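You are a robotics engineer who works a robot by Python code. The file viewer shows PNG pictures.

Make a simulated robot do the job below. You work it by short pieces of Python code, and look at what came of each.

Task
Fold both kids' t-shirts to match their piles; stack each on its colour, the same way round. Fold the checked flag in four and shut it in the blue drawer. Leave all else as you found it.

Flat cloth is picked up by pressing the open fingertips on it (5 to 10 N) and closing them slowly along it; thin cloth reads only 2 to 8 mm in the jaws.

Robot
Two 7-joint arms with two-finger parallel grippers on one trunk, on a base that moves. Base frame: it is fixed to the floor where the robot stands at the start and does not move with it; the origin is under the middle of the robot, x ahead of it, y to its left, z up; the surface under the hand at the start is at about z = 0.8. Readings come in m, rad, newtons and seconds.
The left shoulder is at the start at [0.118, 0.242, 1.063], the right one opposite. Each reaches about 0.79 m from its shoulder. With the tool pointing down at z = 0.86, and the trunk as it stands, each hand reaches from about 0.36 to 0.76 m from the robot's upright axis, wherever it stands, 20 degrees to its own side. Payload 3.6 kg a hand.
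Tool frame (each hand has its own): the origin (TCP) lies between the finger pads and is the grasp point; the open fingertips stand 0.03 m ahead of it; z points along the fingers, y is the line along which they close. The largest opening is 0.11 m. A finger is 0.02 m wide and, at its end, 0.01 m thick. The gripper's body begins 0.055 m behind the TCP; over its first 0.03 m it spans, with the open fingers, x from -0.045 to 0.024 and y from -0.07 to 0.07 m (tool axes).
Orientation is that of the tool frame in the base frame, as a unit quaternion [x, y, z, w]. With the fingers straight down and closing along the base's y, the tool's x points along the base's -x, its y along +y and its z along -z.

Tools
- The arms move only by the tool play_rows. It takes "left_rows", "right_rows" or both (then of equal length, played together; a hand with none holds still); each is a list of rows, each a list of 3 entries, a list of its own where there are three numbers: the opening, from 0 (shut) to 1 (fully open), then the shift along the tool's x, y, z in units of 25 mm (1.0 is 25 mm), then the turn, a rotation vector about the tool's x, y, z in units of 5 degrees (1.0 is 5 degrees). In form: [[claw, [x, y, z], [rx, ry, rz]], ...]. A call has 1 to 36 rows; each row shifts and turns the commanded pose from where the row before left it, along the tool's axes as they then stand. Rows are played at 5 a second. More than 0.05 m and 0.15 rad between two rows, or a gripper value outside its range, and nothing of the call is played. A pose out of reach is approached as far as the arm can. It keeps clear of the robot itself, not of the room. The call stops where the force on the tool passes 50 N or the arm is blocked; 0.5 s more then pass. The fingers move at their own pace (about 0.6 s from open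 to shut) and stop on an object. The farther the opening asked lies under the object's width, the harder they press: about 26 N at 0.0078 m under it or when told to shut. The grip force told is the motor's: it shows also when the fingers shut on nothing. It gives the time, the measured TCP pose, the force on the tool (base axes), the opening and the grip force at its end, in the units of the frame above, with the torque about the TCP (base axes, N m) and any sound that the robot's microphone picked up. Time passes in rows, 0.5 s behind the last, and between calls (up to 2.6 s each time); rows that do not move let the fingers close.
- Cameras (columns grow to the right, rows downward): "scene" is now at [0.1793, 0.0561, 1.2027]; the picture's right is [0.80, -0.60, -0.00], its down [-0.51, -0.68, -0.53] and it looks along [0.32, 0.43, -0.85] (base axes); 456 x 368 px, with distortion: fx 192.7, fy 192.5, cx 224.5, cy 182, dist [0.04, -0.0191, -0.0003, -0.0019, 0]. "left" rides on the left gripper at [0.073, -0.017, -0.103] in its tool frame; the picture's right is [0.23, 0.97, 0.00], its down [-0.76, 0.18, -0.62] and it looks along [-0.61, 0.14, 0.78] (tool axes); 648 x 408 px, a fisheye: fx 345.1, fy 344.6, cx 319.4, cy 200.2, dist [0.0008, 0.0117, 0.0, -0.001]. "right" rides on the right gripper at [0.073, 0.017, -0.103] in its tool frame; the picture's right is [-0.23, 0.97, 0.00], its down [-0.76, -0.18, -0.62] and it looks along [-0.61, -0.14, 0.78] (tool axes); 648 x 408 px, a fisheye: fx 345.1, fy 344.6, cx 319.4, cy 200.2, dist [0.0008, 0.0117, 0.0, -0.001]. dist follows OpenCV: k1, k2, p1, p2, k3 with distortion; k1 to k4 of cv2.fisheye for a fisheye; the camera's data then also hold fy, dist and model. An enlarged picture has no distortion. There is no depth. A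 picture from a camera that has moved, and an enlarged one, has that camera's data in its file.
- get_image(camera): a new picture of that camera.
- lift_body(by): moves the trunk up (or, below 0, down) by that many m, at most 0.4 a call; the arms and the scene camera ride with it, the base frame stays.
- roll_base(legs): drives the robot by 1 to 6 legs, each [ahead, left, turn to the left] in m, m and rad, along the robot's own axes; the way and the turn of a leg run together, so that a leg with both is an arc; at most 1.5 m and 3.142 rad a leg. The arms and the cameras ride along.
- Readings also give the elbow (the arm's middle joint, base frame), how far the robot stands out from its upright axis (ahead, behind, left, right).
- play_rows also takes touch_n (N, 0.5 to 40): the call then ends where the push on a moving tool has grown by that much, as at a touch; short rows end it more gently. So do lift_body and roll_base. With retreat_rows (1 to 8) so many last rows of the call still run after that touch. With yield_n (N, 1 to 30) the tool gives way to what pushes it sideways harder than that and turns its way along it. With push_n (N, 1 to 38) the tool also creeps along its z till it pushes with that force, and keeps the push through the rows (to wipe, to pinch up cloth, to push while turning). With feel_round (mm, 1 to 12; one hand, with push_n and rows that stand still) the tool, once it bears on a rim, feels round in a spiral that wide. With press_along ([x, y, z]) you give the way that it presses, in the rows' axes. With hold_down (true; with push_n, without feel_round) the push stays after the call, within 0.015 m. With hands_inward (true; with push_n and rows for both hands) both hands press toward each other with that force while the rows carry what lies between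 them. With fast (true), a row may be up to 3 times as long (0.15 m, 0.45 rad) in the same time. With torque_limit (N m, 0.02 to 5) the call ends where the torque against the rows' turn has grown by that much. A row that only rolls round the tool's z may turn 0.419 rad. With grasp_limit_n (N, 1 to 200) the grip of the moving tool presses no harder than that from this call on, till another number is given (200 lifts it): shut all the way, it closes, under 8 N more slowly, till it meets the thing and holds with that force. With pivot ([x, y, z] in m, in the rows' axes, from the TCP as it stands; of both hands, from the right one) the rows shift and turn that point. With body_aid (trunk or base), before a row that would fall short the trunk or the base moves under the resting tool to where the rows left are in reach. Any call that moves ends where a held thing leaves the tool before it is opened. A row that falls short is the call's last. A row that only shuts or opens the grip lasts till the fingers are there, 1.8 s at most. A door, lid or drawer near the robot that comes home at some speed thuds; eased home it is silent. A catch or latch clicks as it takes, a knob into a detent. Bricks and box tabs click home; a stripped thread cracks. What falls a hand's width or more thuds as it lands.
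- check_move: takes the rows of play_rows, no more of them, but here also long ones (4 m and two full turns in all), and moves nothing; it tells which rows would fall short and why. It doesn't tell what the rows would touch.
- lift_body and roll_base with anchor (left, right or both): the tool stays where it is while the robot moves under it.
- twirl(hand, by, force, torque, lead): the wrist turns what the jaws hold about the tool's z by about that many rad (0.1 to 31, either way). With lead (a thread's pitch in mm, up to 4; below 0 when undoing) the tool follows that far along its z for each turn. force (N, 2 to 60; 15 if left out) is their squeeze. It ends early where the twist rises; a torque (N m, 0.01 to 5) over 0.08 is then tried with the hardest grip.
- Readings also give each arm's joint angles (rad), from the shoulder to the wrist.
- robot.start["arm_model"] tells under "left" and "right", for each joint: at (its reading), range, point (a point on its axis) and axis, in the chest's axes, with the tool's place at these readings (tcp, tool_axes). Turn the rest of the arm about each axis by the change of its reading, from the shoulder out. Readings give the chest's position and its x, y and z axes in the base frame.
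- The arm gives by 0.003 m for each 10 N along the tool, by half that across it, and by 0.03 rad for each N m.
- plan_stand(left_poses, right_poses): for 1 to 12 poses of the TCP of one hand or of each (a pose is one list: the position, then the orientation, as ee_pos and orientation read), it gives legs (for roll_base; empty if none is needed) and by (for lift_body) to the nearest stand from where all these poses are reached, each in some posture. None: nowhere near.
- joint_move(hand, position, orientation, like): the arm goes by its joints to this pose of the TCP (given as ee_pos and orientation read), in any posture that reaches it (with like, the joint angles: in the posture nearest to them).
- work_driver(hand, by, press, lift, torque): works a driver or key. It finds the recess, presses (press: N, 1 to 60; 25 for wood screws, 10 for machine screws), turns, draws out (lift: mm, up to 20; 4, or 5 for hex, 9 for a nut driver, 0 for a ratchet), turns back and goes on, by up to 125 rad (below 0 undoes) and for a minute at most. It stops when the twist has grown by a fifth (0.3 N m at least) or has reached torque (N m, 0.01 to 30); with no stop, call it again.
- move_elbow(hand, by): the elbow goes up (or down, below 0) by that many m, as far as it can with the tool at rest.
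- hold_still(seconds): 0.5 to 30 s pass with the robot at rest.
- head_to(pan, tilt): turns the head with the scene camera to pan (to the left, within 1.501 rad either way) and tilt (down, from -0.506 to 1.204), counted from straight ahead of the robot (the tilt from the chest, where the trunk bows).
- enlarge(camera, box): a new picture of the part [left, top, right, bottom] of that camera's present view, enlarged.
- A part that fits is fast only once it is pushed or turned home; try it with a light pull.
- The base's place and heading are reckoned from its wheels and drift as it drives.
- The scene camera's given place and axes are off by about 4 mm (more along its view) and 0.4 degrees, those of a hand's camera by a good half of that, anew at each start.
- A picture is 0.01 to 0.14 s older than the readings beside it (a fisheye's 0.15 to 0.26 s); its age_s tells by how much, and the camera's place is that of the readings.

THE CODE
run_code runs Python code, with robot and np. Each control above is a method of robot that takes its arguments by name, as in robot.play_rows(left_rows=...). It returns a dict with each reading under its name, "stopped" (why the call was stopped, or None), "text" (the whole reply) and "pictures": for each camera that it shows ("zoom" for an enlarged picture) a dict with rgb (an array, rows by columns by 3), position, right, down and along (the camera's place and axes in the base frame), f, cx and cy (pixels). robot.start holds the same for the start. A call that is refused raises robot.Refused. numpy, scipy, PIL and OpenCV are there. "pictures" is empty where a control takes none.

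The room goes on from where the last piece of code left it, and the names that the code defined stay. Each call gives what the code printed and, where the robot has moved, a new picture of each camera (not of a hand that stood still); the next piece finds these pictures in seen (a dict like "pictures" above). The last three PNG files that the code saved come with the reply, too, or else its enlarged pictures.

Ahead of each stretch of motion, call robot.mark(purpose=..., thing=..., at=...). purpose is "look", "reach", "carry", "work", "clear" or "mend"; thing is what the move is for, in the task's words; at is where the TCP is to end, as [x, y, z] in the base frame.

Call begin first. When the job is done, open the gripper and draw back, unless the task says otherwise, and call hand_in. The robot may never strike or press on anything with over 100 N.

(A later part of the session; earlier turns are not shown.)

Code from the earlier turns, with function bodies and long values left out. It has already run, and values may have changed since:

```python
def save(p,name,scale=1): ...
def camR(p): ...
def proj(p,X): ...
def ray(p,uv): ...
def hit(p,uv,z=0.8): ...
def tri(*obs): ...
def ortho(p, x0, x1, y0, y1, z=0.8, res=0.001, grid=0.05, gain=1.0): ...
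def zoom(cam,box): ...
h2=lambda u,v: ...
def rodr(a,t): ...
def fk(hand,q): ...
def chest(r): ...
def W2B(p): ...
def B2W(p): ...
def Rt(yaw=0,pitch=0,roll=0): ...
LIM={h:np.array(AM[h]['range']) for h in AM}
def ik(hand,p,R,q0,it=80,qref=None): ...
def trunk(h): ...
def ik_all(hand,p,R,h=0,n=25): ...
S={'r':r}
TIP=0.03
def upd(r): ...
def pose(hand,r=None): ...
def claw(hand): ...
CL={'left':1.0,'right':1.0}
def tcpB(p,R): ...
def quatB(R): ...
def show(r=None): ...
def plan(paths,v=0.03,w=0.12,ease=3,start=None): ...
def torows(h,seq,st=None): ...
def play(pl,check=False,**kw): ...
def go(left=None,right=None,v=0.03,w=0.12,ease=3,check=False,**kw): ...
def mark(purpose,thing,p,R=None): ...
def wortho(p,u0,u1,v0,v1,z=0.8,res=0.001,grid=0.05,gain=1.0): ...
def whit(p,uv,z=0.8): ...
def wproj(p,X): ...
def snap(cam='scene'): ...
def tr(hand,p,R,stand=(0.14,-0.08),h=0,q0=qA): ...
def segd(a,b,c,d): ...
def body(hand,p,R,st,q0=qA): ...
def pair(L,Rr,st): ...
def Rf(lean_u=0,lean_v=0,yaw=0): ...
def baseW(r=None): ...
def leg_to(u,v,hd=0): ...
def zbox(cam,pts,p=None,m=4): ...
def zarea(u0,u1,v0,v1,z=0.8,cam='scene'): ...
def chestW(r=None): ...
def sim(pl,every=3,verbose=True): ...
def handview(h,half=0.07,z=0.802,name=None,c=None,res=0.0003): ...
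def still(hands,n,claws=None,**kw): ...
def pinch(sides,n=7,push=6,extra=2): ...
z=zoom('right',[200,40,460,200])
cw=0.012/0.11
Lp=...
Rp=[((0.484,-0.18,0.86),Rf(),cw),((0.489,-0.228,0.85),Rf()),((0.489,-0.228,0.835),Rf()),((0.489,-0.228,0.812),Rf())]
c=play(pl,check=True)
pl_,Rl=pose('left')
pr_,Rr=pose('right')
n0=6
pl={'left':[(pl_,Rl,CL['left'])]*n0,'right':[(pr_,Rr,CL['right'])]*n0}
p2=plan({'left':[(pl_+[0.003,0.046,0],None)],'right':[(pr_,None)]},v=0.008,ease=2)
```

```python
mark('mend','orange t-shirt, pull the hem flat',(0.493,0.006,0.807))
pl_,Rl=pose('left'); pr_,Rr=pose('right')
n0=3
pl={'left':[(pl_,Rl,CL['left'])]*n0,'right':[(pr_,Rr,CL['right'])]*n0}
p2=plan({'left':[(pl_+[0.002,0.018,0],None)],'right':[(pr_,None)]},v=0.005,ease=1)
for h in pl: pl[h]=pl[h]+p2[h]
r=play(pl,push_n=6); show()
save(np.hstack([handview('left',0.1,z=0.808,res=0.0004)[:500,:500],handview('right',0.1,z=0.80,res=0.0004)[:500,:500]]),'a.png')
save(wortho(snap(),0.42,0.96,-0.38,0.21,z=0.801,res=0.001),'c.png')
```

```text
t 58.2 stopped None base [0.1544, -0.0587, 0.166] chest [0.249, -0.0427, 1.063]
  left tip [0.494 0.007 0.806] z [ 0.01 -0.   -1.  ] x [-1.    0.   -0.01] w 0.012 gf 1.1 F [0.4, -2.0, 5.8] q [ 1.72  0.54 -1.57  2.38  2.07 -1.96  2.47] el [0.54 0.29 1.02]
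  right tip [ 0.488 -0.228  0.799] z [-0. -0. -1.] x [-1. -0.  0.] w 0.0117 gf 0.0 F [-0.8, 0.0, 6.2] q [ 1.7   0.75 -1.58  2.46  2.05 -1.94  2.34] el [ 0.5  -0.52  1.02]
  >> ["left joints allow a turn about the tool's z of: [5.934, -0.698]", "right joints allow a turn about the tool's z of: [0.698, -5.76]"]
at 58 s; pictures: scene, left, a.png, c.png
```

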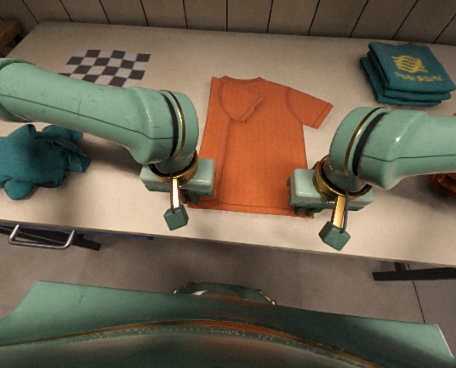

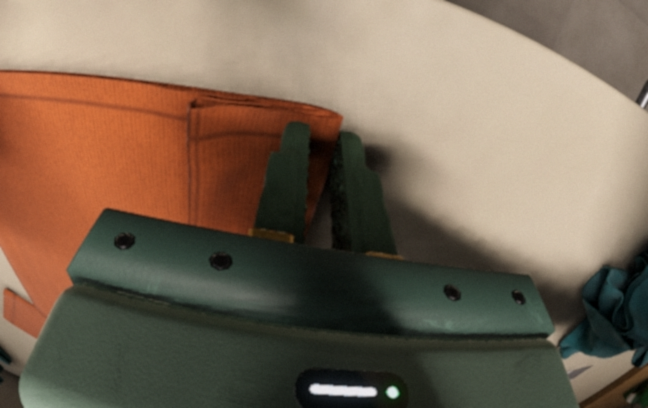

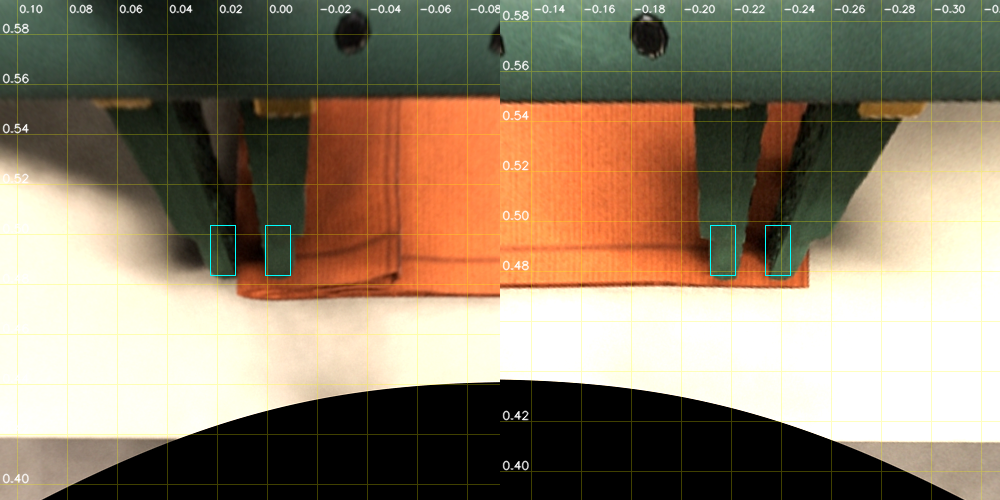

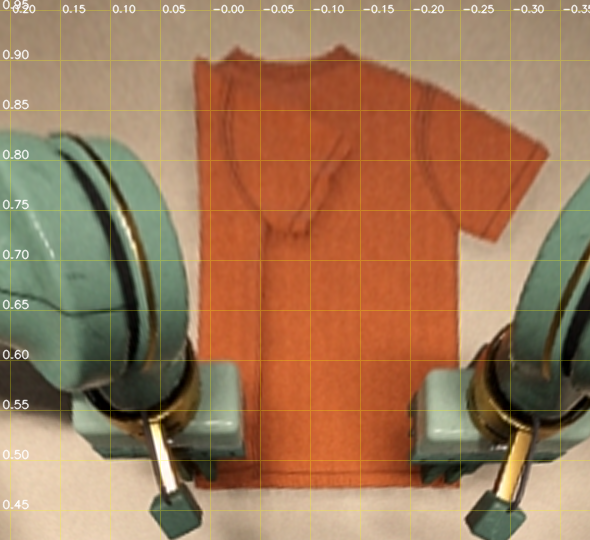

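```python
mark('reach','orange t-shirt, right sleeve and hem corner',(0.812,-0.311,0.803),Rf(24))
Lp=[((0.494,0.005,0.83),Rf(),0.024/0.11),((0.49,-0.06,0.86),Rf()),((0.489,-0.19,0.85),Rf()),((0.489,-0.231,0.822),Rf())]
Rp=[((0.49,-0.23,0.825),Rf(),0.028/0.11),((0.60,-0.30,0.87),Rf(8)),((0.77,-0.315,0.85),Rf(22)),((0.805,-0.311,0.819),Rf(24))]
pl=plan({'left':Lp,'right':Rp},v=0.04); sim(pl,1); c=play(pl,check=True)
def hv2(zl=0.808,zr=0.80,half=0.07,name='a.png'):
    n=int(2*half/0.0003)-1
    save(np.hstack([handview('left',half,z=zl)[:n,:n],handview('right',half,z=zr)[:n,:n]]),name)
if 'every row' in c['text']:
    r=play(pl); show(); hv2()
```

```text
{'e': 0.0, 'cl': 0.065, 'ch': 1.0, 'mg': 0.04, 'reach': 0.461} {'left': array([ 1.79, -0.25, -1.58,  1.64,  2.14, -1.93,  2.52]), 'right': array([ 1.55,  0.7 , -1.24,  1.6 ,  1.55, -1.7 ,  1.36])}
check 13 rows: every row is in reach
t 61.2 stopped None base [0.1544, -0.0587, 0.166] chest [0.2499, -0.0425, 1.0625]
  left tip [ 0.489 -0.231  0.818] z [-0.01  0.   -1.  ] x [-1.    0.    0.01] w 0.024 gf 0.0 F [0.4, 0.3, 0.1] q [ 1.79 -0.25 -1.58  1.64  2.14 -1.93  2.51] el [0.55 0.05 1.04]
  right tip [ 0.805 -0.311  0.819] z [ 0.41 -0.   -0.91] x [-0.91  0.   -0.41] w 0.0279 gf 0.0 F [-0.5, -0.3, -0.8] q [ 1.56  0.71 -1.26  1.61  1.55 -1.7   1.37] el [ 0.5  -0.51  0.99]
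  >> ["left joints allow a turn about the tool's z of: [5.934, -1.047]", "right joints allow a turn about the tool's z of: [1.571, -4.363]"]
at 61 s; pictures: scene, right, left, a.png
```

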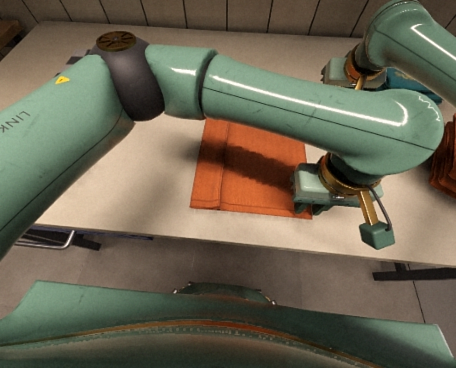

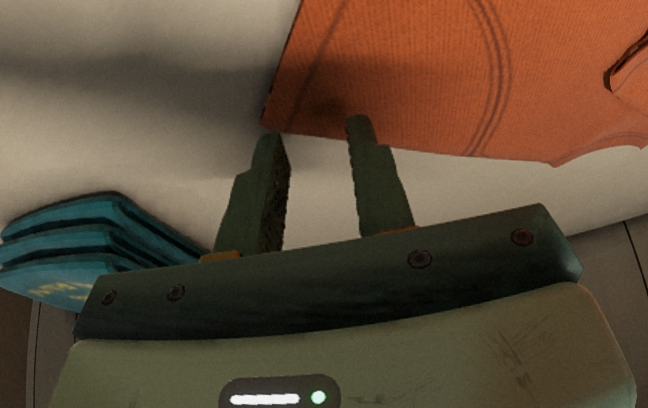

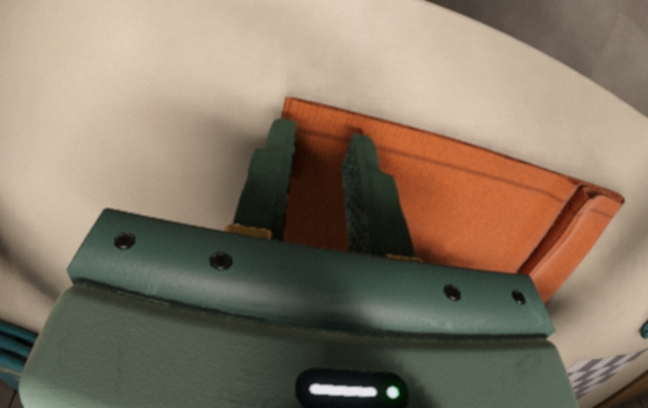

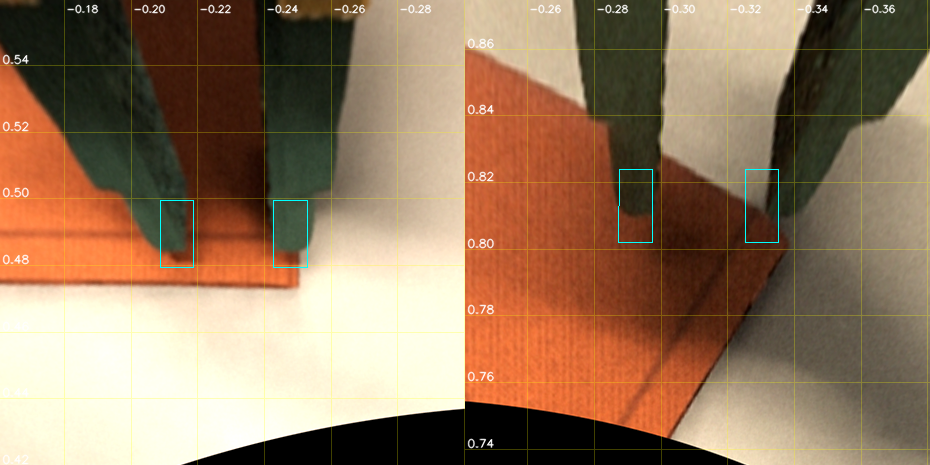

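```python
def press_pinch(tg,sides,push=6,n=5,wait=4,extra=2):
    "tg: {hand:(tip pos just above the cloth,R)}; descend, press, close with one finger still, in one call"
    pl=plan({h:[tg[h]] for h in tg},v=0.006,ease=0)
    rows={}
    for h,k in sides.items():
        rr=torows(h,pl[h]+[pl[h][-1]]*wait)
        w0=CL[h]*0.11; ws=list(np.linspace(w0,0.012,n)[1:])+[0.0]; prev=w0
        for w in ws:
            eff=max(w,0.004); rr.append([float(w/0.11),[0,float(k*(prev-eff)/2/0.025),0],[0,0,0]]); prev=eff
        rr+= [[0,[0,0,0],[0,0,0]]]*extra
        rows[h+'_rows']=rr; CL[h]=0.0
    return upd(robot.play_rows(**rows,push_n=push))
mark('reach','orange t-shirt, pinch right sleeve and hem corner',(0.804,-0.299,0.803),Rf(24))
r=press_pinch({'left':((0.489,-0.231,0.816),Rf()),'right':((0.798,-0.311,0.816),Rf(24))},{'left':1,'right':1},n=5,wait=5); show()
save(np.hstack([zoom('left',[230,40,430,240])['rgb'],zoom('right',[220,40,420,240])['rgb']]),'b.png')
save(wortho(snap(),0.42,0.96,-0.38,0.21,z=0.801,res=0.001),'c.png')
```

```text
t 64.1 stopped None base [0.1544, -0.0587, 0.166] chest [0.249, -0.0426, 1.0626]
  left tip [ 0.488 -0.222  0.804] z [-0. -0. -1.] x [-1. -0.  0.] w 0.0 gf 20.1 F [0.5, -1.2, 6.2] q [ 1.76 -0.22 -1.61  1.68  2.09 -1.9   2.52] el [0.55 0.06 1.03]
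  right tip [ 0.807 -0.3    0.799] z [ 0.41 -0.   -0.91] x [-0.91 -0.   -0.41] w 0.0024 gf 5.0 F [0.2, -2.5, 6.5] q [ 1.52  0.67 -1.27  1.58  1.49 -1.66  1.37] el [ 0.51 -0.5   0.98]
  >> ["left joints allow a turn about the tool's z of: [5.934, -0.873]", "right joints allow a turn about the tool's z of: [1.571, -4.363]"]
at 64 s; pictures: scene, right, left, b.png, c.png
```

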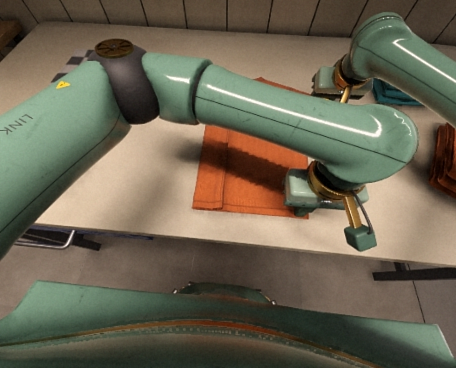

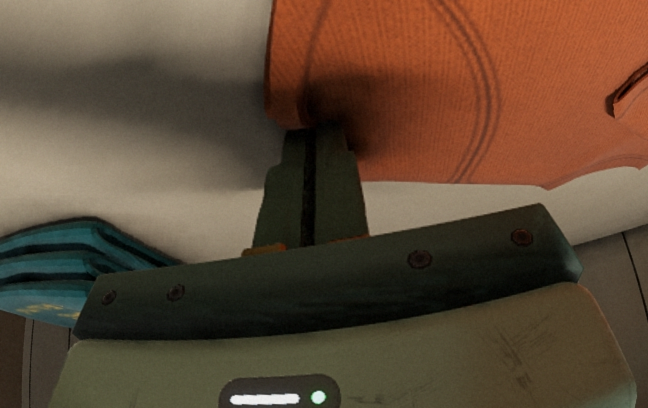

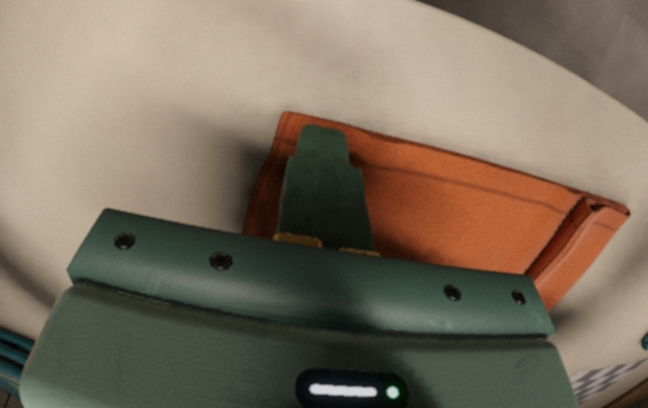

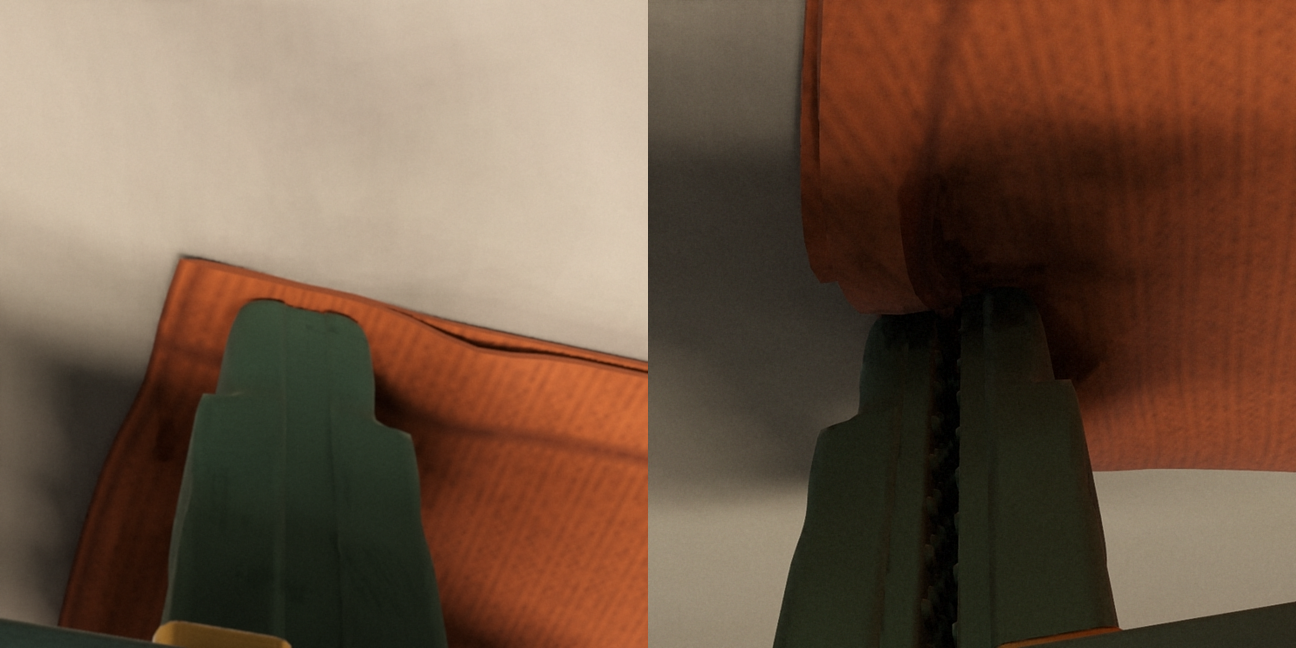

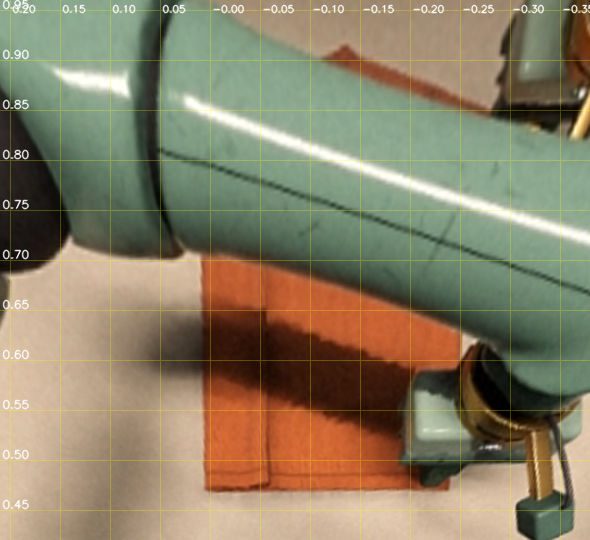

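```python
mark('mend','orange t-shirt, right hem corner',(0.489,-0.215,0.804))
r=go(left=[((0.488,-0.221,0.816),Rf(),0.0),((0.488,-0.216,0.820),Rf(),0.035/0.11),((0.488,-0.216,0.818),Rf(),0.035/0.11)],v=0.006,ease=1); show(); hv2()
```

```text
t 65.7 stopped None base [0.1544, -0.0587, 0.166] chest [0.2493, -0.0425, 1.0626]
  left tip [ 0.488 -0.215  0.816] z [ 0.  0. -1.] x [-1.    0.01 -0.  ] w 0.0354 gf 0.0 F [0.7, 0.0, 0.0] q [ 1.8  -0.2  -1.6   1.71  2.13 -1.9   2.52] el [0.56 0.07 1.04]
  right tip [ 0.807 -0.299  0.799] z [ 0.41 -0.   -0.91] x [-0.91 -0.   -0.41] w 0.0024 gf 5.2 F [-0.1, -2.4, 6.3] q [ 1.52  0.67 -1.27  1.58  1.49 -1.66  1.37] el [ 0.51 -0.5   0.98]
  >> ["left joints allow a turn about the tool's z of: [5.934, -1.047]"]
at 66 s; pictures: scene, left, a.png
```

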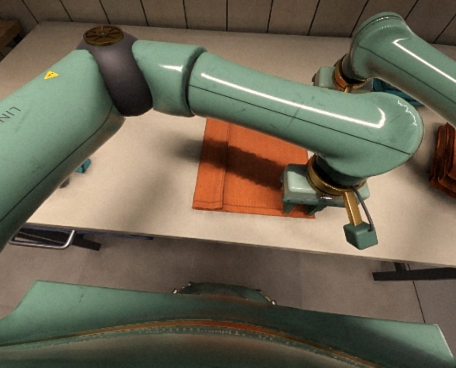

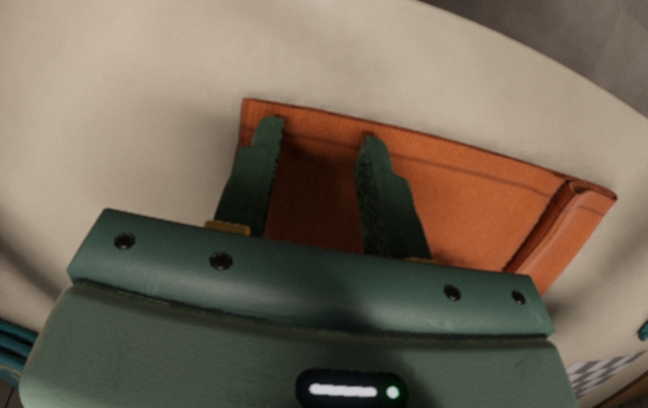

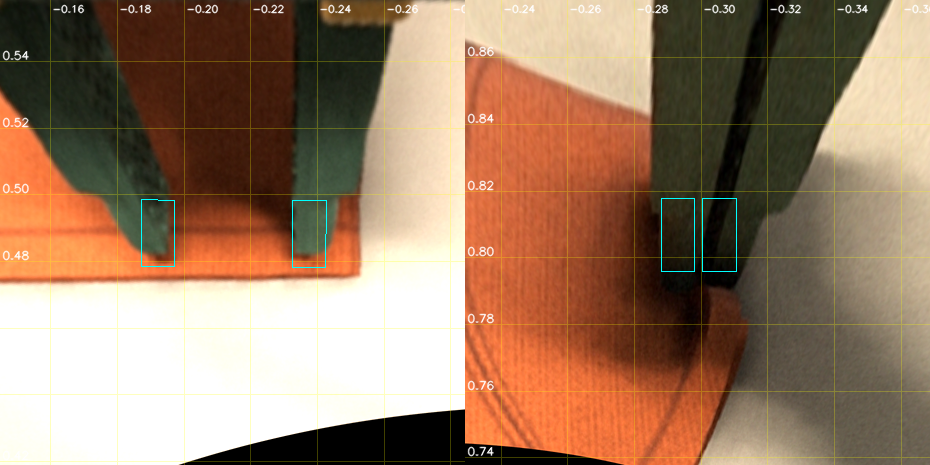

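```python
mark('mend','orange t-shirt, pinch right hem corner',(0.489,-0.213,0.804))
r=press_pinch({'left':((0.488,-0.227,0.816),Rf())},{'left':1},n=7,wait=6,push=7); show()
save(np.hstack([zoom('left',[230,40,430,240])['rgb'],zoom('right',[220,40,420,240])['rgb']]),'b.png')
save(wortho(snap(),0.42,0.96,-0.38,0.21,z=0.801,res=0.001),'c.png')
```

```text
t 69.5 stopped None base [0.1544, -0.0587, 0.166] chest [0.2491, -0.0425, 1.0626]
  left tip [ 0.487 -0.211  0.804] z [-0. -0. -1.] x [-1. -0.  0.] w 0.0042 gf 9.0 F [0.9, -1.5, 6.1] q [ 1.78 -0.19 -1.62  1.72  2.09 -1.87  2.52] el [0.56 0.07 1.03]
  right tip [ 0.807 -0.299  0.799] z [ 0.41 -0.   -0.91] x [-0.91 -0.   -0.41] w 0.0024 gf 4.9 F [0.2, -2.2, 6.2] q [ 1.52  0.67 -1.27  1.58  1.49 -1.66  1.37] el [ 0.51 -0.5   0.98]
  >> ["left joints allow a turn about the tool's z of: [5.934, -1.047]"]
at 70 s; pictures: scene, left, b.png, c.png
```

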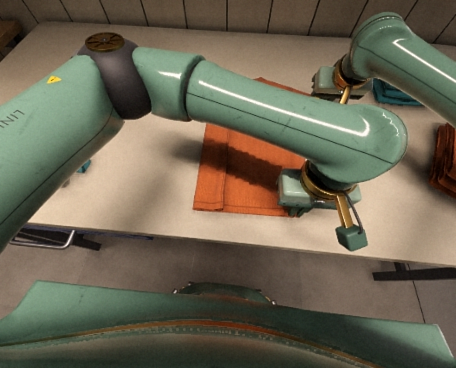

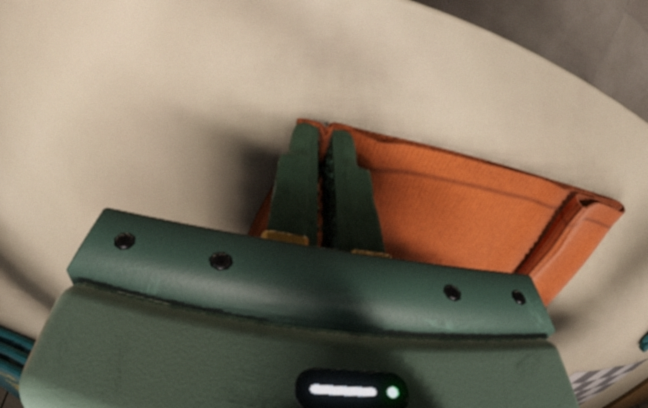

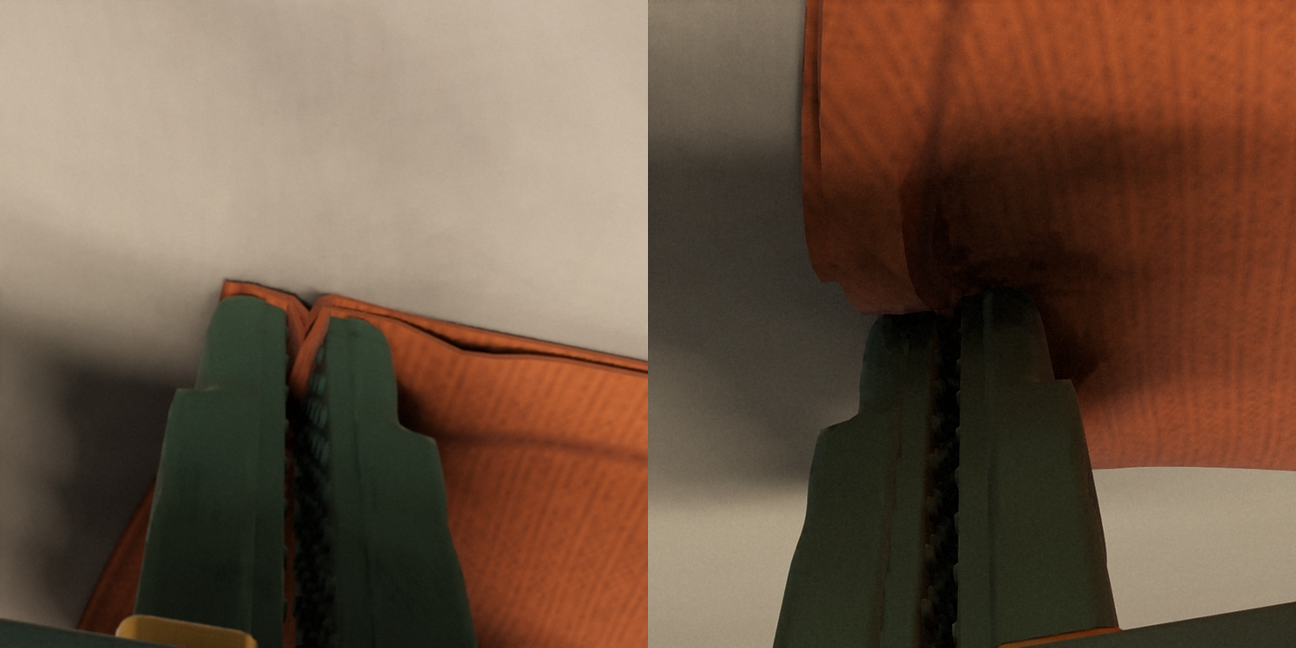

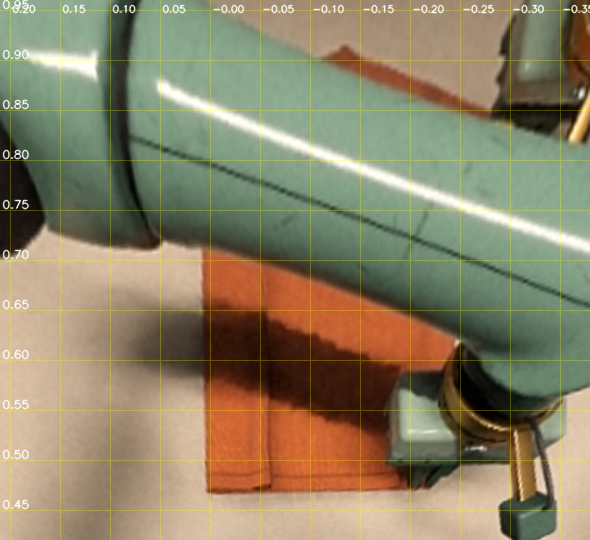

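```python
def sim(pl,every=2,verbose=True):
    c,C=chestW(); qs={h:np.array(S['r'][h+'_joint angles']) for h in ('left','right')}
    N=len(next(iter(pl.values()))); W_=dict(e=0,cl=1,mg=9,reach=0); low={h:np.array([0,0,9.]) for h in qs}
    for k in list(range(0,N,every))+[N-1]:
        B={}
        for h in qs:
            p,R=pl[h][k][:2] if h in pl else pose(h)
            t=p-TIP*R[:,2]; q,e,pts=ik(h,C.T@(t-c),C.T@R,qs[h],it=30); qs[h]=q; X=pts@C.T+c
            if X[3][2]<low[h][2]: low[h]=X[3]
            B[h]=[(X[1],X[3],0.06),(X[3],X[5],0.05),(X[5],t-0.09*R[:,2],0.05),(t-0.08*R[:,2]-0.05*R[:,1],t-0.08*R[:,2]+0.05*R[:,1],0.035),(t+R@[0.073,0,-0.103],t+R@[0.04,0,-0.14],0.025)]
            W_['e']=max(W_['e'],e); W_['mg']=min(W_['mg'],(q-LIM[h][:,0]).min(),(LIM[h][:,1]-q).min()); W_['reach']=max(W_['reach'],np.linalg.norm(X[5]-X[1]))
        W_['cl']=min(W_['cl'],min(segd(x[0],x[1],y[0],y[1])-x[2]-y[2] for x in B['left'] for y in B['right']))
    if verbose: print({k:round(float(v),3) for k,v in W_.items()},{h:q.round(2) for h,q in qs.items()},'low elbows',{h:v.round(2) for h,v in low.items()})
    return W_
for tl in (30,36,45):
    Rp=[((0.807,-0.24,0.868),Rf(25,-2)),((0.807,-0.16,0.922),Rf(27,-8)),((0.807,-0.075,0.875),Rf(29,-14)),((0.807,-0.02,0.822),Rf(31,-17))]
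    Lp=[((0.488,-0.195,0.829),Rf(0,-tl*0.15)),((0.488,-0.170,0.846),Rf(0,-tl*0.48)),((0.488,-0.146,0.836),Rf(0,-tl*0.8)),((0.488,-0.135,0.823),Rf(0,-tl))]
    pl=plan({'left':Lp,'right':Rp},v=0.02); sim(pl); c=play(pl,check=True)
```

```text
{'e': 0.0, 'cl': 0.036, 'mg': 0.127, 'reach': 0.569} {'left': array([ 1.44,  0.4 , -1.37,  2.31,  1.64, -1.6 ,  2.31]), 'right': array([ 1.72, -0.27, -1.55,  0.86,  1.42, -1.88,  1.67])} low elbows {'left': array([0.53, 0.25, 0.94]), 'right': array([ 0.51, -0.5 ,  0.98])}
check 22 rows: every row is in reach
{'e': 0.0, 'cl': 0.041, 'mg': 0.127, 'reach': 0.569} {'left': array([ 1.34,  0.46, -1.32,  2.34,  1.56, -1.51,  2.21]), 'right': array([ 1.72, -0.27, -1.55,  0.86,  1.42, -1.88,  1.67])} low elbows {'left': array([0.52, 0.27, 0.92]), 'right': array([ 0.51, -0.5 ,  0.98])}
check 22 rows: every row is in reach
{'e': 0.0, 'cl': 0.051, 'mg': 0.127, 'reach': 0.569} {'left': array([ 1.19,  0.55, -1.24,  2.38,  1.44, -1.35,  2.04]), 'right': array([ 1.72, -0.27, -1.55,  0.86,  1.42, -1.88,  1.67])} low elbows {'left': array([0.48, 0.3 , 0.89]), 'right': array([ 0.51, -0.5 ,  0.98])}
check 22 rows: every row is in reach
at 70 s; pictures: scene
```

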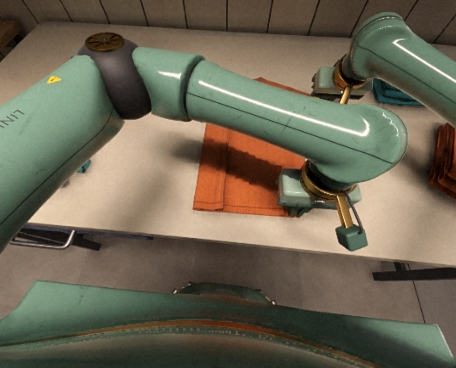

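```python
tl=35
mark('work','orange t-shirt, fold right side in',(0.807,-0.02,0.822),Rf(31,-17))
Rp=[((0.807,-0.24,0.868),Rf(25,-2)),((0.807,-0.16,0.922),Rf(27,-9)),((0.807,-0.075,0.875),Rf(29,-16)),((0.807,-0.02,0.824),Rf(31,-20))]
Lp=[((0.488,-0.195,0.829),Rf(0,-tl*0.15)),((0.488,-0.170,0.846),Rf(0,-tl*0.48)),((0.488,-0.146,0.836),Rf(0,-tl*0.8)),((0.488,-0.135,0.822),Rf(0,-tl))]
pl=plan({'left':Lp,'right':Rp},v=0.02); sim(pl); c=play(pl,check=True)
if 'every row' in c['text']:
    r=play(pl); show()
    save(wortho(snap(),0.42,0.96,-0.38,0.21,z=0.801,res=0.001),'c.png')
```

```text
{'e': 0.0, 'cl': 0.035, 'mg': 0.084, 'reach': 0.575} {'left': array([ 1.35,  0.45, -1.33,  2.34,  1.57, -1.53,  2.23]), 'right': array([ 1.72, -0.32, -1.57,  0.8 ,  1.43, -1.9 ,  1.65])} low elbows {'left': array([0.52, 0.27, 0.92]), 'right': array([ 0.51, -0.5 ,  0.98])}
check 22 rows: every row is in reach
t 74.3 stopped None base [0.1544, -0.0587, 0.166] chest [0.2495, -0.0421, 1.0626]
  left tip [ 0.489 -0.134  0.819] z [ 0.   -0.57 -0.82] x [-1. -0. -0.] w 0.0042 gf 8.3 F [0.6, 0.0, 0.2] q [ 1.37  0.45 -1.35  2.34  1.56 -1.51  2.23] el [0.52 0.27 0.93]
  right tip [ 0.806 -0.019  0.822] z [ 0.51 -0.28 -0.81] x [-0.86 -0.17 -0.48] w 0.0024 gf 4.5 F [-1.2, -0.3, -1.5] q [ 1.72 -0.31 -1.56  0.82  1.44 -1.9   1.65] el [ 0.54 -0.2   1.02]
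  >> ["left joints allow a turn about the tool's z of: [5.236, -0.698]", "right joints allow a turn about the tool's z of: [1.396, -4.538]"]
at 75 s; pictures: scene, right, left, c.png
```

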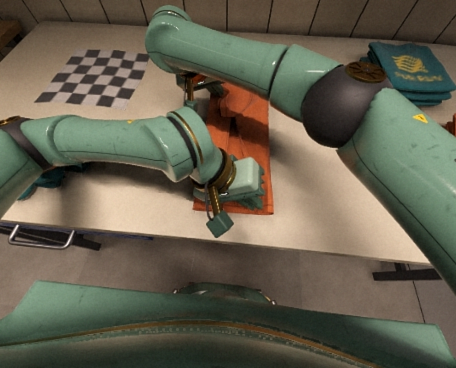

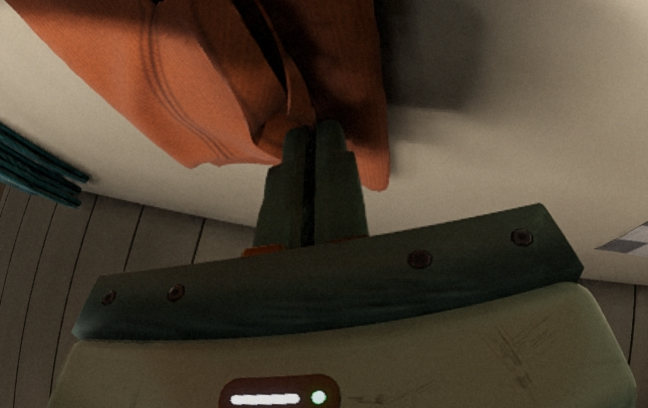

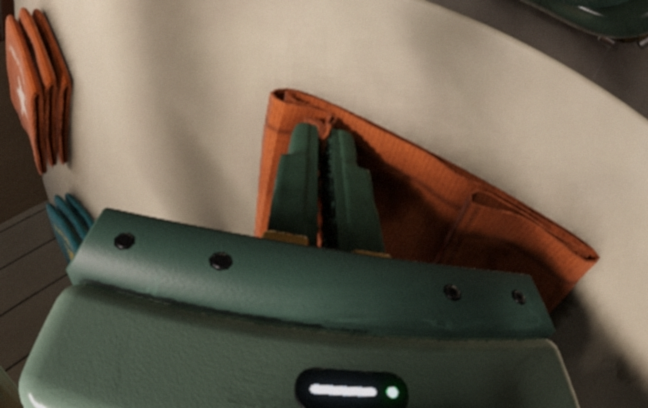

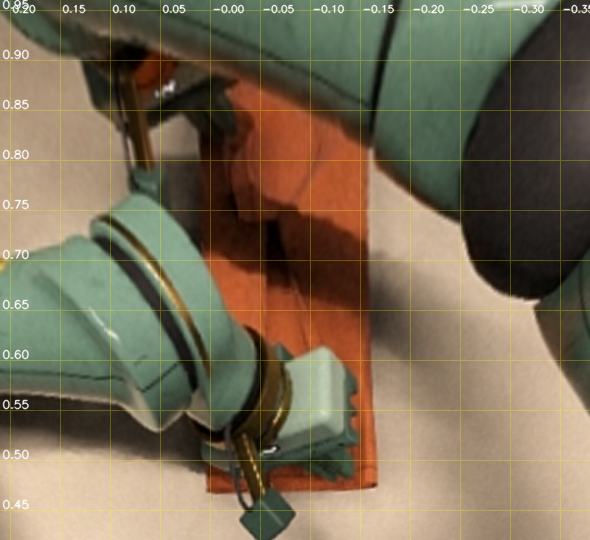

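```python
mark('clear','orange t-shirt, let go of right side',(0.78,0.03,0.86),Rf(32,-5))
cw=0.014/0.11
Rp=[((0.807,-0.031,0.821),Rf(31,-18),0),((0.807,-0.034,0.822),Rf(31,-16),0.0),((0.807,-0.034,0.823),Rf(31,-14),cw),((0.807,-0.028,0.821),Rf(31,-8),cw),((0.806,0.0,0.820),Rf(32,-5)),((0.803,0.03,0.822),Rf(33,-4)),((0.77,0.02,0.865),Rf(30,-2))]
Lp=[((0.488,-0.141,0.820),Rf(0,-35),0),((0.488,-0.142,0.820),Rf(0,-35),0.0),((0.488,-0.145,0.822),Rf(0,-33),cw),((0.488,-0.139,0.821),Rf(0,-22),cw),((0.488,-0.112,0.820),Rf(0,-12)),((0.488,-0.088,0.823),Rf(0,-8)),((0.485,-0.06,0.865),Rf(0,-4))]
pl=plan({'left':Lp,'right':Rp},v=0.012,w=0.08,ease=1); 
k=[i for i,a in enumerate(pl['left']) if a[2]>0][0]
for h in pl:
    pl[h]=[(a[0],a[1],cw if a[2]>0 else 0) for a in pl[h]]; pl[h].insert(k,pl[h][k])
sim(pl); c=play(pl,check=True)
if 'every row' in c['text']:
    r=play(pl); show()
    save(wortho(snap(),0.42,0.96,-0.38,0.21,z=0.801,res=0.001),'c.png')
```

```text
{'e': 0.0, 'cl': 0.022, 'mg': 0.122, 'reach': 0.569} {'left': array([ 1.9 ,  0.34, -1.5 ,  2.28,  2.22, -1.87,  2.54]), 'right': array([ 1.76, -0.18, -1.44,  1.15,  1.51, -1.89,  1.89])} low elbows {'left': array([0.52, 0.26, 0.92]), 'right': array([ 0.55, -0.23,  1.01])}
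check 16 rows: every row is in reach
t 78.4 stopped None base [0.1544, -0.0587, 0.166] chest [0.2501, -0.0419, 1.0618]
  left tip [ 0.485 -0.061  0.866] z [ 0.   -0.07 -1.  ] x [-1. -0. -0.] w 0.0144 gf 0.0 F [0.3, -0.2, -0.2] q [ 1.91  0.34 -1.51  2.28  2.22 -1.86  2.54] el [0.56 0.23 1.08]
  right tip [0.77  0.02  0.865] z [ 0.5  -0.04 -0.86] x [-0.87 -0.02 -0.5 ] w 0.0144 gf 0.1 F [0.0, -0.8, -1.1] q [ 1.77 -0.18 -1.45  1.16  1.52 -1.89  1.89] el [ 0.56 -0.24  1.03]
  >> ["left joints allow a turn about the tool's z of: [6.109, -1.571]", "right joints allow a turn about the tool's z of: [1.047, -4.887]"]
at 78 s; pictures: scene, right, left, c.png
```

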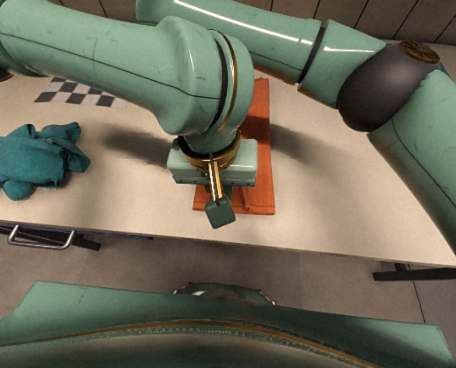

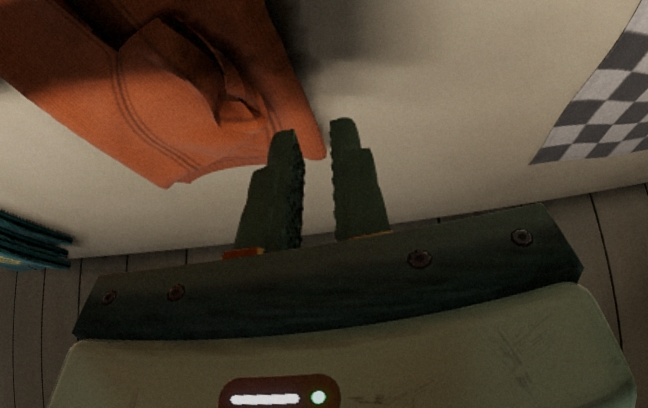

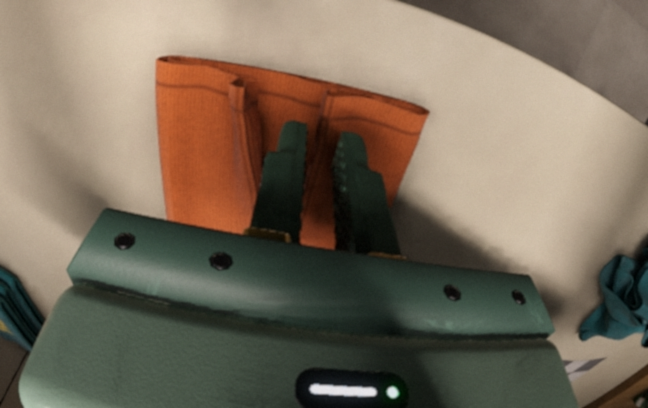

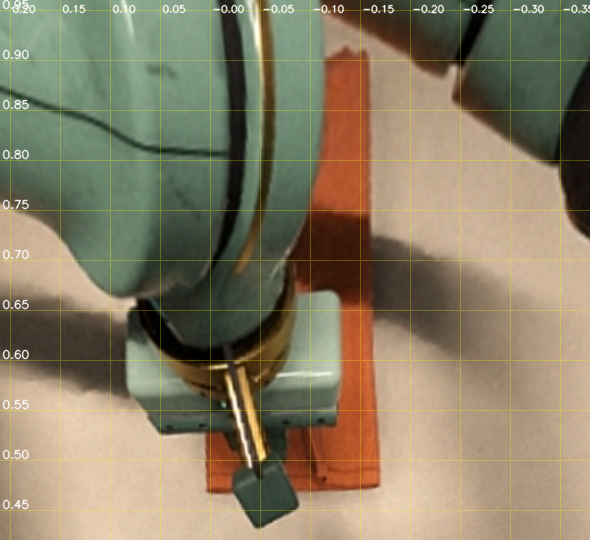

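```python
save(zoom('right',[80,0,340,200]),'a.png',1.5)
save(zoom('left',[140,30,440,230]),'b.png',1.3)
```

```text
at 78 s; pictures: a.png, b.png
```

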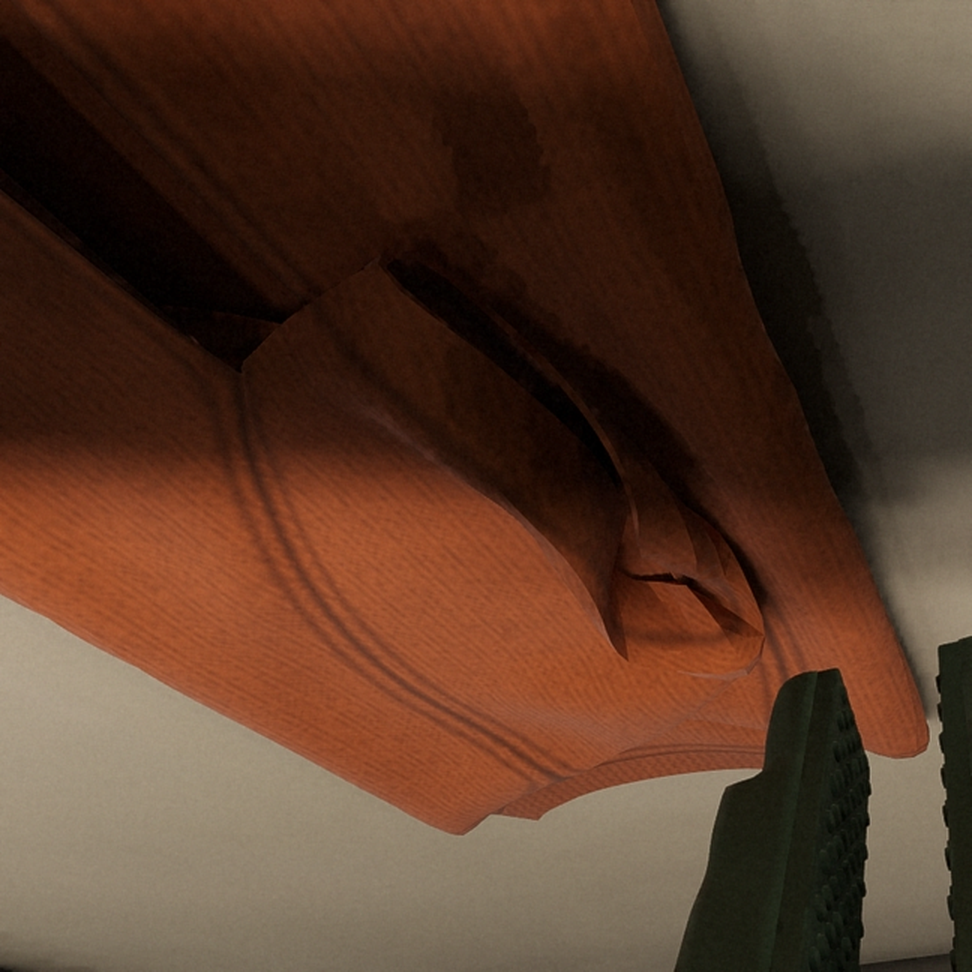

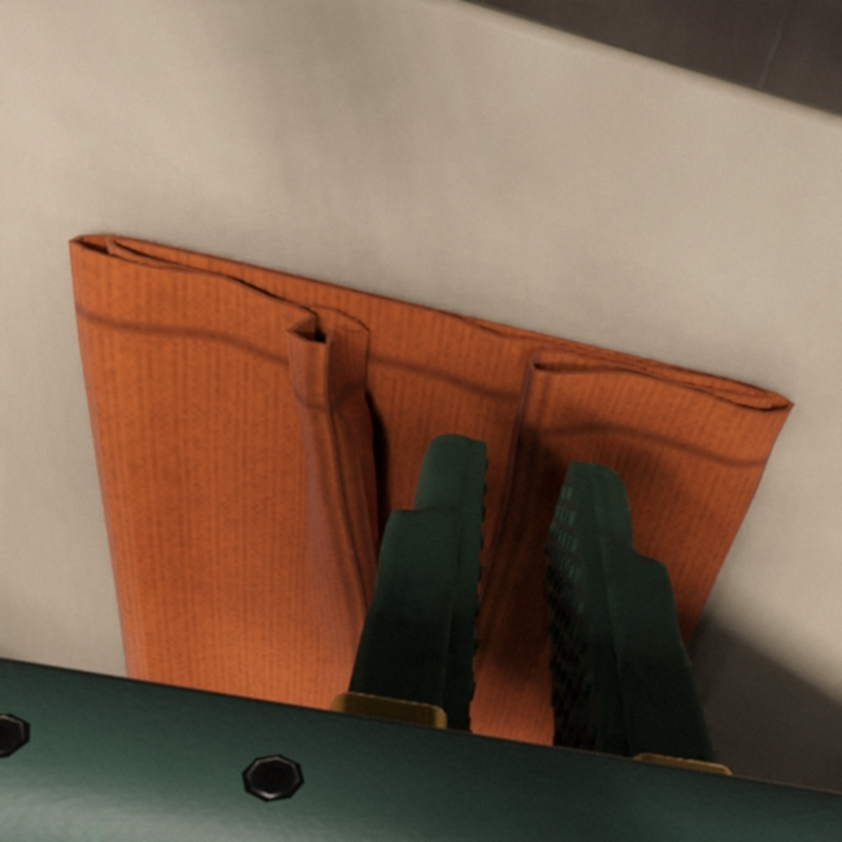

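```python
a=handview('right',0.11,z=0.812,res=0.0004,c=(0.81,-0.07))[:549,:549]; b=handview('left',0.11,z=0.812,res=0.0004,c=(0.55,-0.08))[:549,:549]
save(np.hstack([a,b]),'a.png')
pr_=snap('right'); print(B2W(pr_['position']))
for uv in [(244,165),(238,150),(210,130),(180,68),(281,165),(245,125)]:
    print(uv,[whit(pr_,uv,z).round(3) for z in (0.81,0.825)])
```

```text
[0.64  0.04  0.942]
(244, 165) [array([ 0.871, -0.059,  0.81 ]), array([ 0.844, -0.048,  0.825])]
(238, 150) [array([ 0.846, -0.054,  0.81 ]), array([ 0.823, -0.043,  0.825])]
(210, 130) [array([ 0.814, -0.061,  0.81 ]), array([ 0.794, -0.05 ,  0.825])]
(180, 68) [array([ 0.752, -0.049,  0.81 ]), array([ 0.74 , -0.039,  0.825])]
(281, 165) [array([ 0.881, -0.031,  0.81 ]), array([ 0.854, -0.023,  0.825])]
(245, 125) [array([ 0.817, -0.036,  0.81 ]), array([ 0.797, -0.028,  0.825])]
at 78 s; pictures: a.png
```

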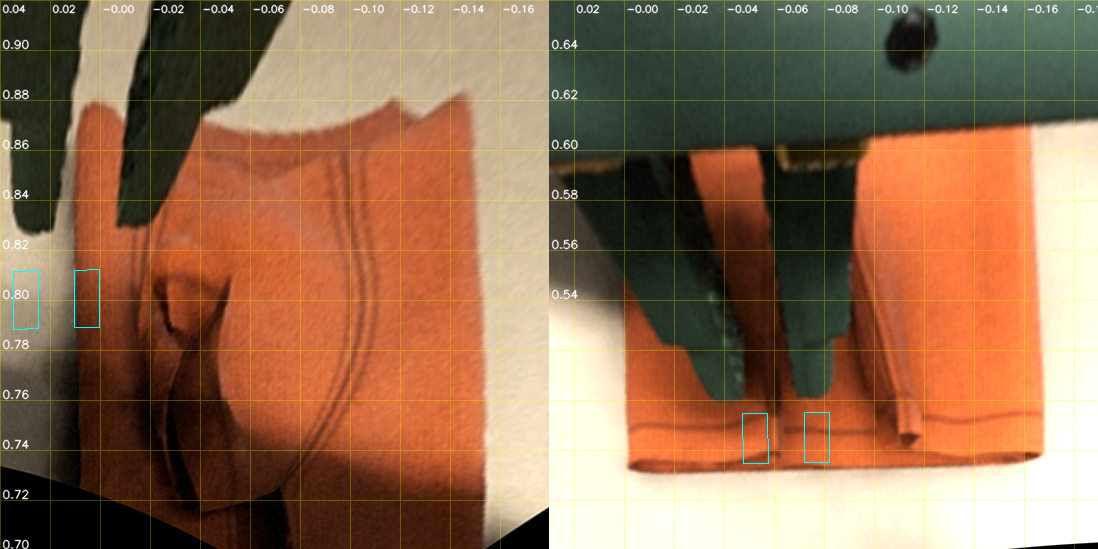

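```python
mark('work','orange t-shirt, smooth the right cuff',(0.797,0.012,0.814),Rf(30,-3))
Rp=[((0.79,-0.05,0.855),Rf(29,-3),0),((0.797,-0.085,0.83),Rf(28,-3)),((0.797,-0.075,0.814),Rf(28,-3)),((0.797,-0.035,0.814),Rf(29,-3)),((0.797,0.012,0.814),Rf(31,-3)),((0.785,0.012,0.85),Rf(30,-2)),((0.76,-0.12,0.89),Rf(20,0,20)),((0.74,-0.27,0.89),Rf(10,0,45),0.3)]
pl=plan({'right':Rp[:6]},v=0.016,ease=2); p2=plan({'right':Rp[6:]},v=0.04,ease=2,start={'right':pl['right'][-1]})
pl['right']+=p2['right']
sim(pl); c=play(pl,check=True)
if 'every row' in c['text']:
    r=play(pl); show()
    mark('work','orange t-shirt, smooth the hem flap',(0.46,-0.09,0.812))
    Lp=[((0.55,-0.095,0.85),Rf(),0),((0.59,-0.108,0.828),Rf()),((0.578,-0.108,0.813),Rf()),((0.53,-0.105,0.813),Rf()),((0.462,-0.090,0.813),Rf()),((0.455,-0.085,0.85),Rf())]
    pl=plan({'left':Lp},v=0.018,ease=2); sim(pl); c=play(pl,check=True)
    if 'every row' in c['text']:
        r=play(pl); show()
        save(zoom('left',[140,60,440,260]),'b.png',1.3)
        save(zoom('right',[300,0,648,260]),'a.png',1.3)
```

```text
{'e': 0.0, 'cl': 0.041, 'mg': 0.213, 'reach': 0.551} {'left': array([ 1.91,  0.34, -1.51,  2.28,  2.22, -1.86,  2.54]), 'right': array([ 1.71,  0.62, -1.21,  1.65,  2.1 , -2.19,  0.94])} low elbows {'left': array([0.56, 0.23, 1.07]), 'right': array([ 0.57, -0.31,  1.  ])}
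check 29 rows: every row is in reach
t 85.1 stopped None base [0.1544, -0.0587, 0.166] chest [0.25, -0.0421, 1.0623]
  left tip [ 0.485 -0.061  0.865] z [ 0.   -0.07 -1.  ] x [-1. -0.  0.] w 0.0144 gf 0.1 F [0.5, -0.4, 0.2] q [ 1.91  0.34 -1.51  2.28  2.22 -1.86  2.54] el [0.56 0.23 1.07]
  right tip [ 0.74 -0.27  0.89] z [ 0.18 -0.   -0.98] x [-0.69 -0.71 -0.12] w 0.0336 gf 0.0 F [-0.1, -0.4, -0.5] q [ 1.73  0.63 -1.24  1.65  2.09 -2.15  0.92] el [ 0.52 -0.49  1.03]
  >> ["right joints allow a turn about the tool's z of: [2.269, -4.189]"]
{'e': 0.0, 'cl': 0.069, 'mg': 0.256, 'reach': 0.45} {'left': array([ 1.92,  0.17, -1.57,  2.25,  2.22, -1.86,  2.67]), 'right': array([ 1.73,  0.63, -1.24,  1.65,  2.09, -2.16,  0.92])} low elbows {'left': array([0.57, 0.18, 1.03]), 'right': array([ 0.52, -0.49,  1.03])}
check 19 rows: left hand would fall short: row 15, 16, 17, 18, 19 (row 15: the arm would meet the robot's body; short by 0.004 m and 0.0 rad; the last pose is in reach with the trunk moved by 0.1 m; with body_aid the robot looks for a place from which the rows are in reach)
at 85 s; pictures: scene, right
```

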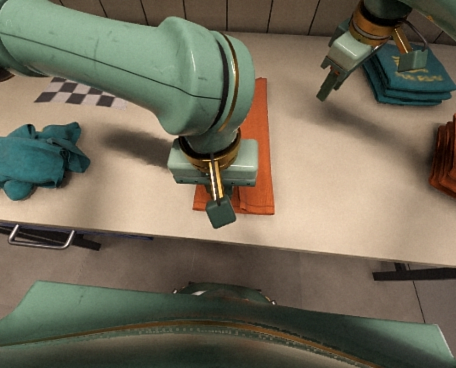

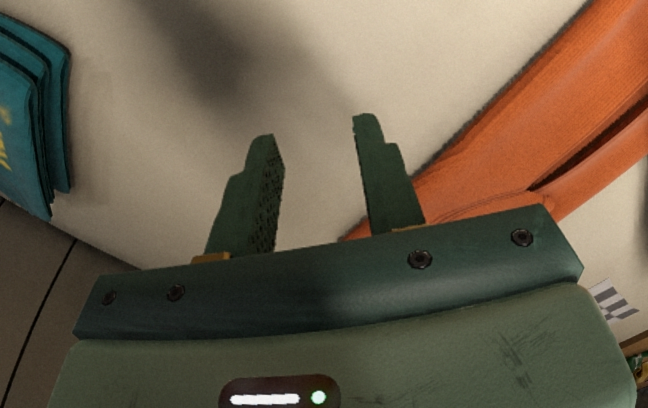

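```python
mark('work','orange t-shirt, smooth the hem flap',(0.46,-0.09,0.815),Rf(-15))
Lp=[((0.55,-0.095,0.85),Rf(-6),0),((0.59,-0.108,0.830),Rf(-12)),((0.578,-0.108,0.8155),Rf(-15)),((0.53,-0.105,0.8155),Rf(-15)),((0.458,-0.090,0.8155),Rf(-15)),((0.455,-0.085,0.84),Rf(-18),0.1),((0.48,-0.082,0.85),Rf(-22),1.0),((0.492,-0.082,0.835),Rf(-22),1.0)]
pl=plan({'left':Lp},v=0.018,ease=2); sim(pl); c=play(pl,check=True)
if 'every row' in c['text']:
    r=play(pl); show()
    save(zoom('left',[100,30,500,280]),'b.png',1.3)
    save(wortho(snap(),0.42,0.96,-0.38,0.21,z=0.801,res=0.001),'c.png')
    c=go(left=[((0.43,-0.082,0.81),Rf(-22))],check=True)
```

```text
{'e': 0.0, 'cl': 0.055, 'mg': 0.26, 'reach': 0.462} {'left': array([ 1.77,  0.25, -1.54,  1.9 ,  2.5 , -1.91,  2.27]), 'right': array([ 1.73,  0.63, -1.24,  1.65,  2.09, -2.16,  0.92])} low elbows {'left': array([0.57, 0.17, 1.02]), 'right': array([ 0.52, -0.49,  1.03])}
check 21 rows: every row is in reach
t 89.8 stopped None base [0.1544, -0.0587, 0.166] chest [0.25, -0.0422, 1.0622]
  left tip [ 0.492 -0.081  0.835] z [-0.37  0.   -0.93] x [-0.93 -0.    0.37] w 0.1101 gf 0.0 F [0.3, -0.3, 0.1] q [ 1.78  0.26 -1.55  1.9   2.5  -1.91  2.27] el [0.57 0.21 1.03]
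  right tip [ 0.74 -0.27  0.89] z [ 0.18 -0.   -0.98] x [-0.69 -0.71 -0.12] w 0.0336 gf 0.0 F [0.0, -0.1, -0.9] q [ 1.73  0.63 -1.24  1.65  2.09 -2.16  0.92] el [ 0.52 -0.49  1.03]
  >> ["left joints allow a turn about the tool's z of: [5.934, -1.396]"]
check 5 rows: every row is in reach
at 90 s; pictures: scene, left, b.png, c.png
```

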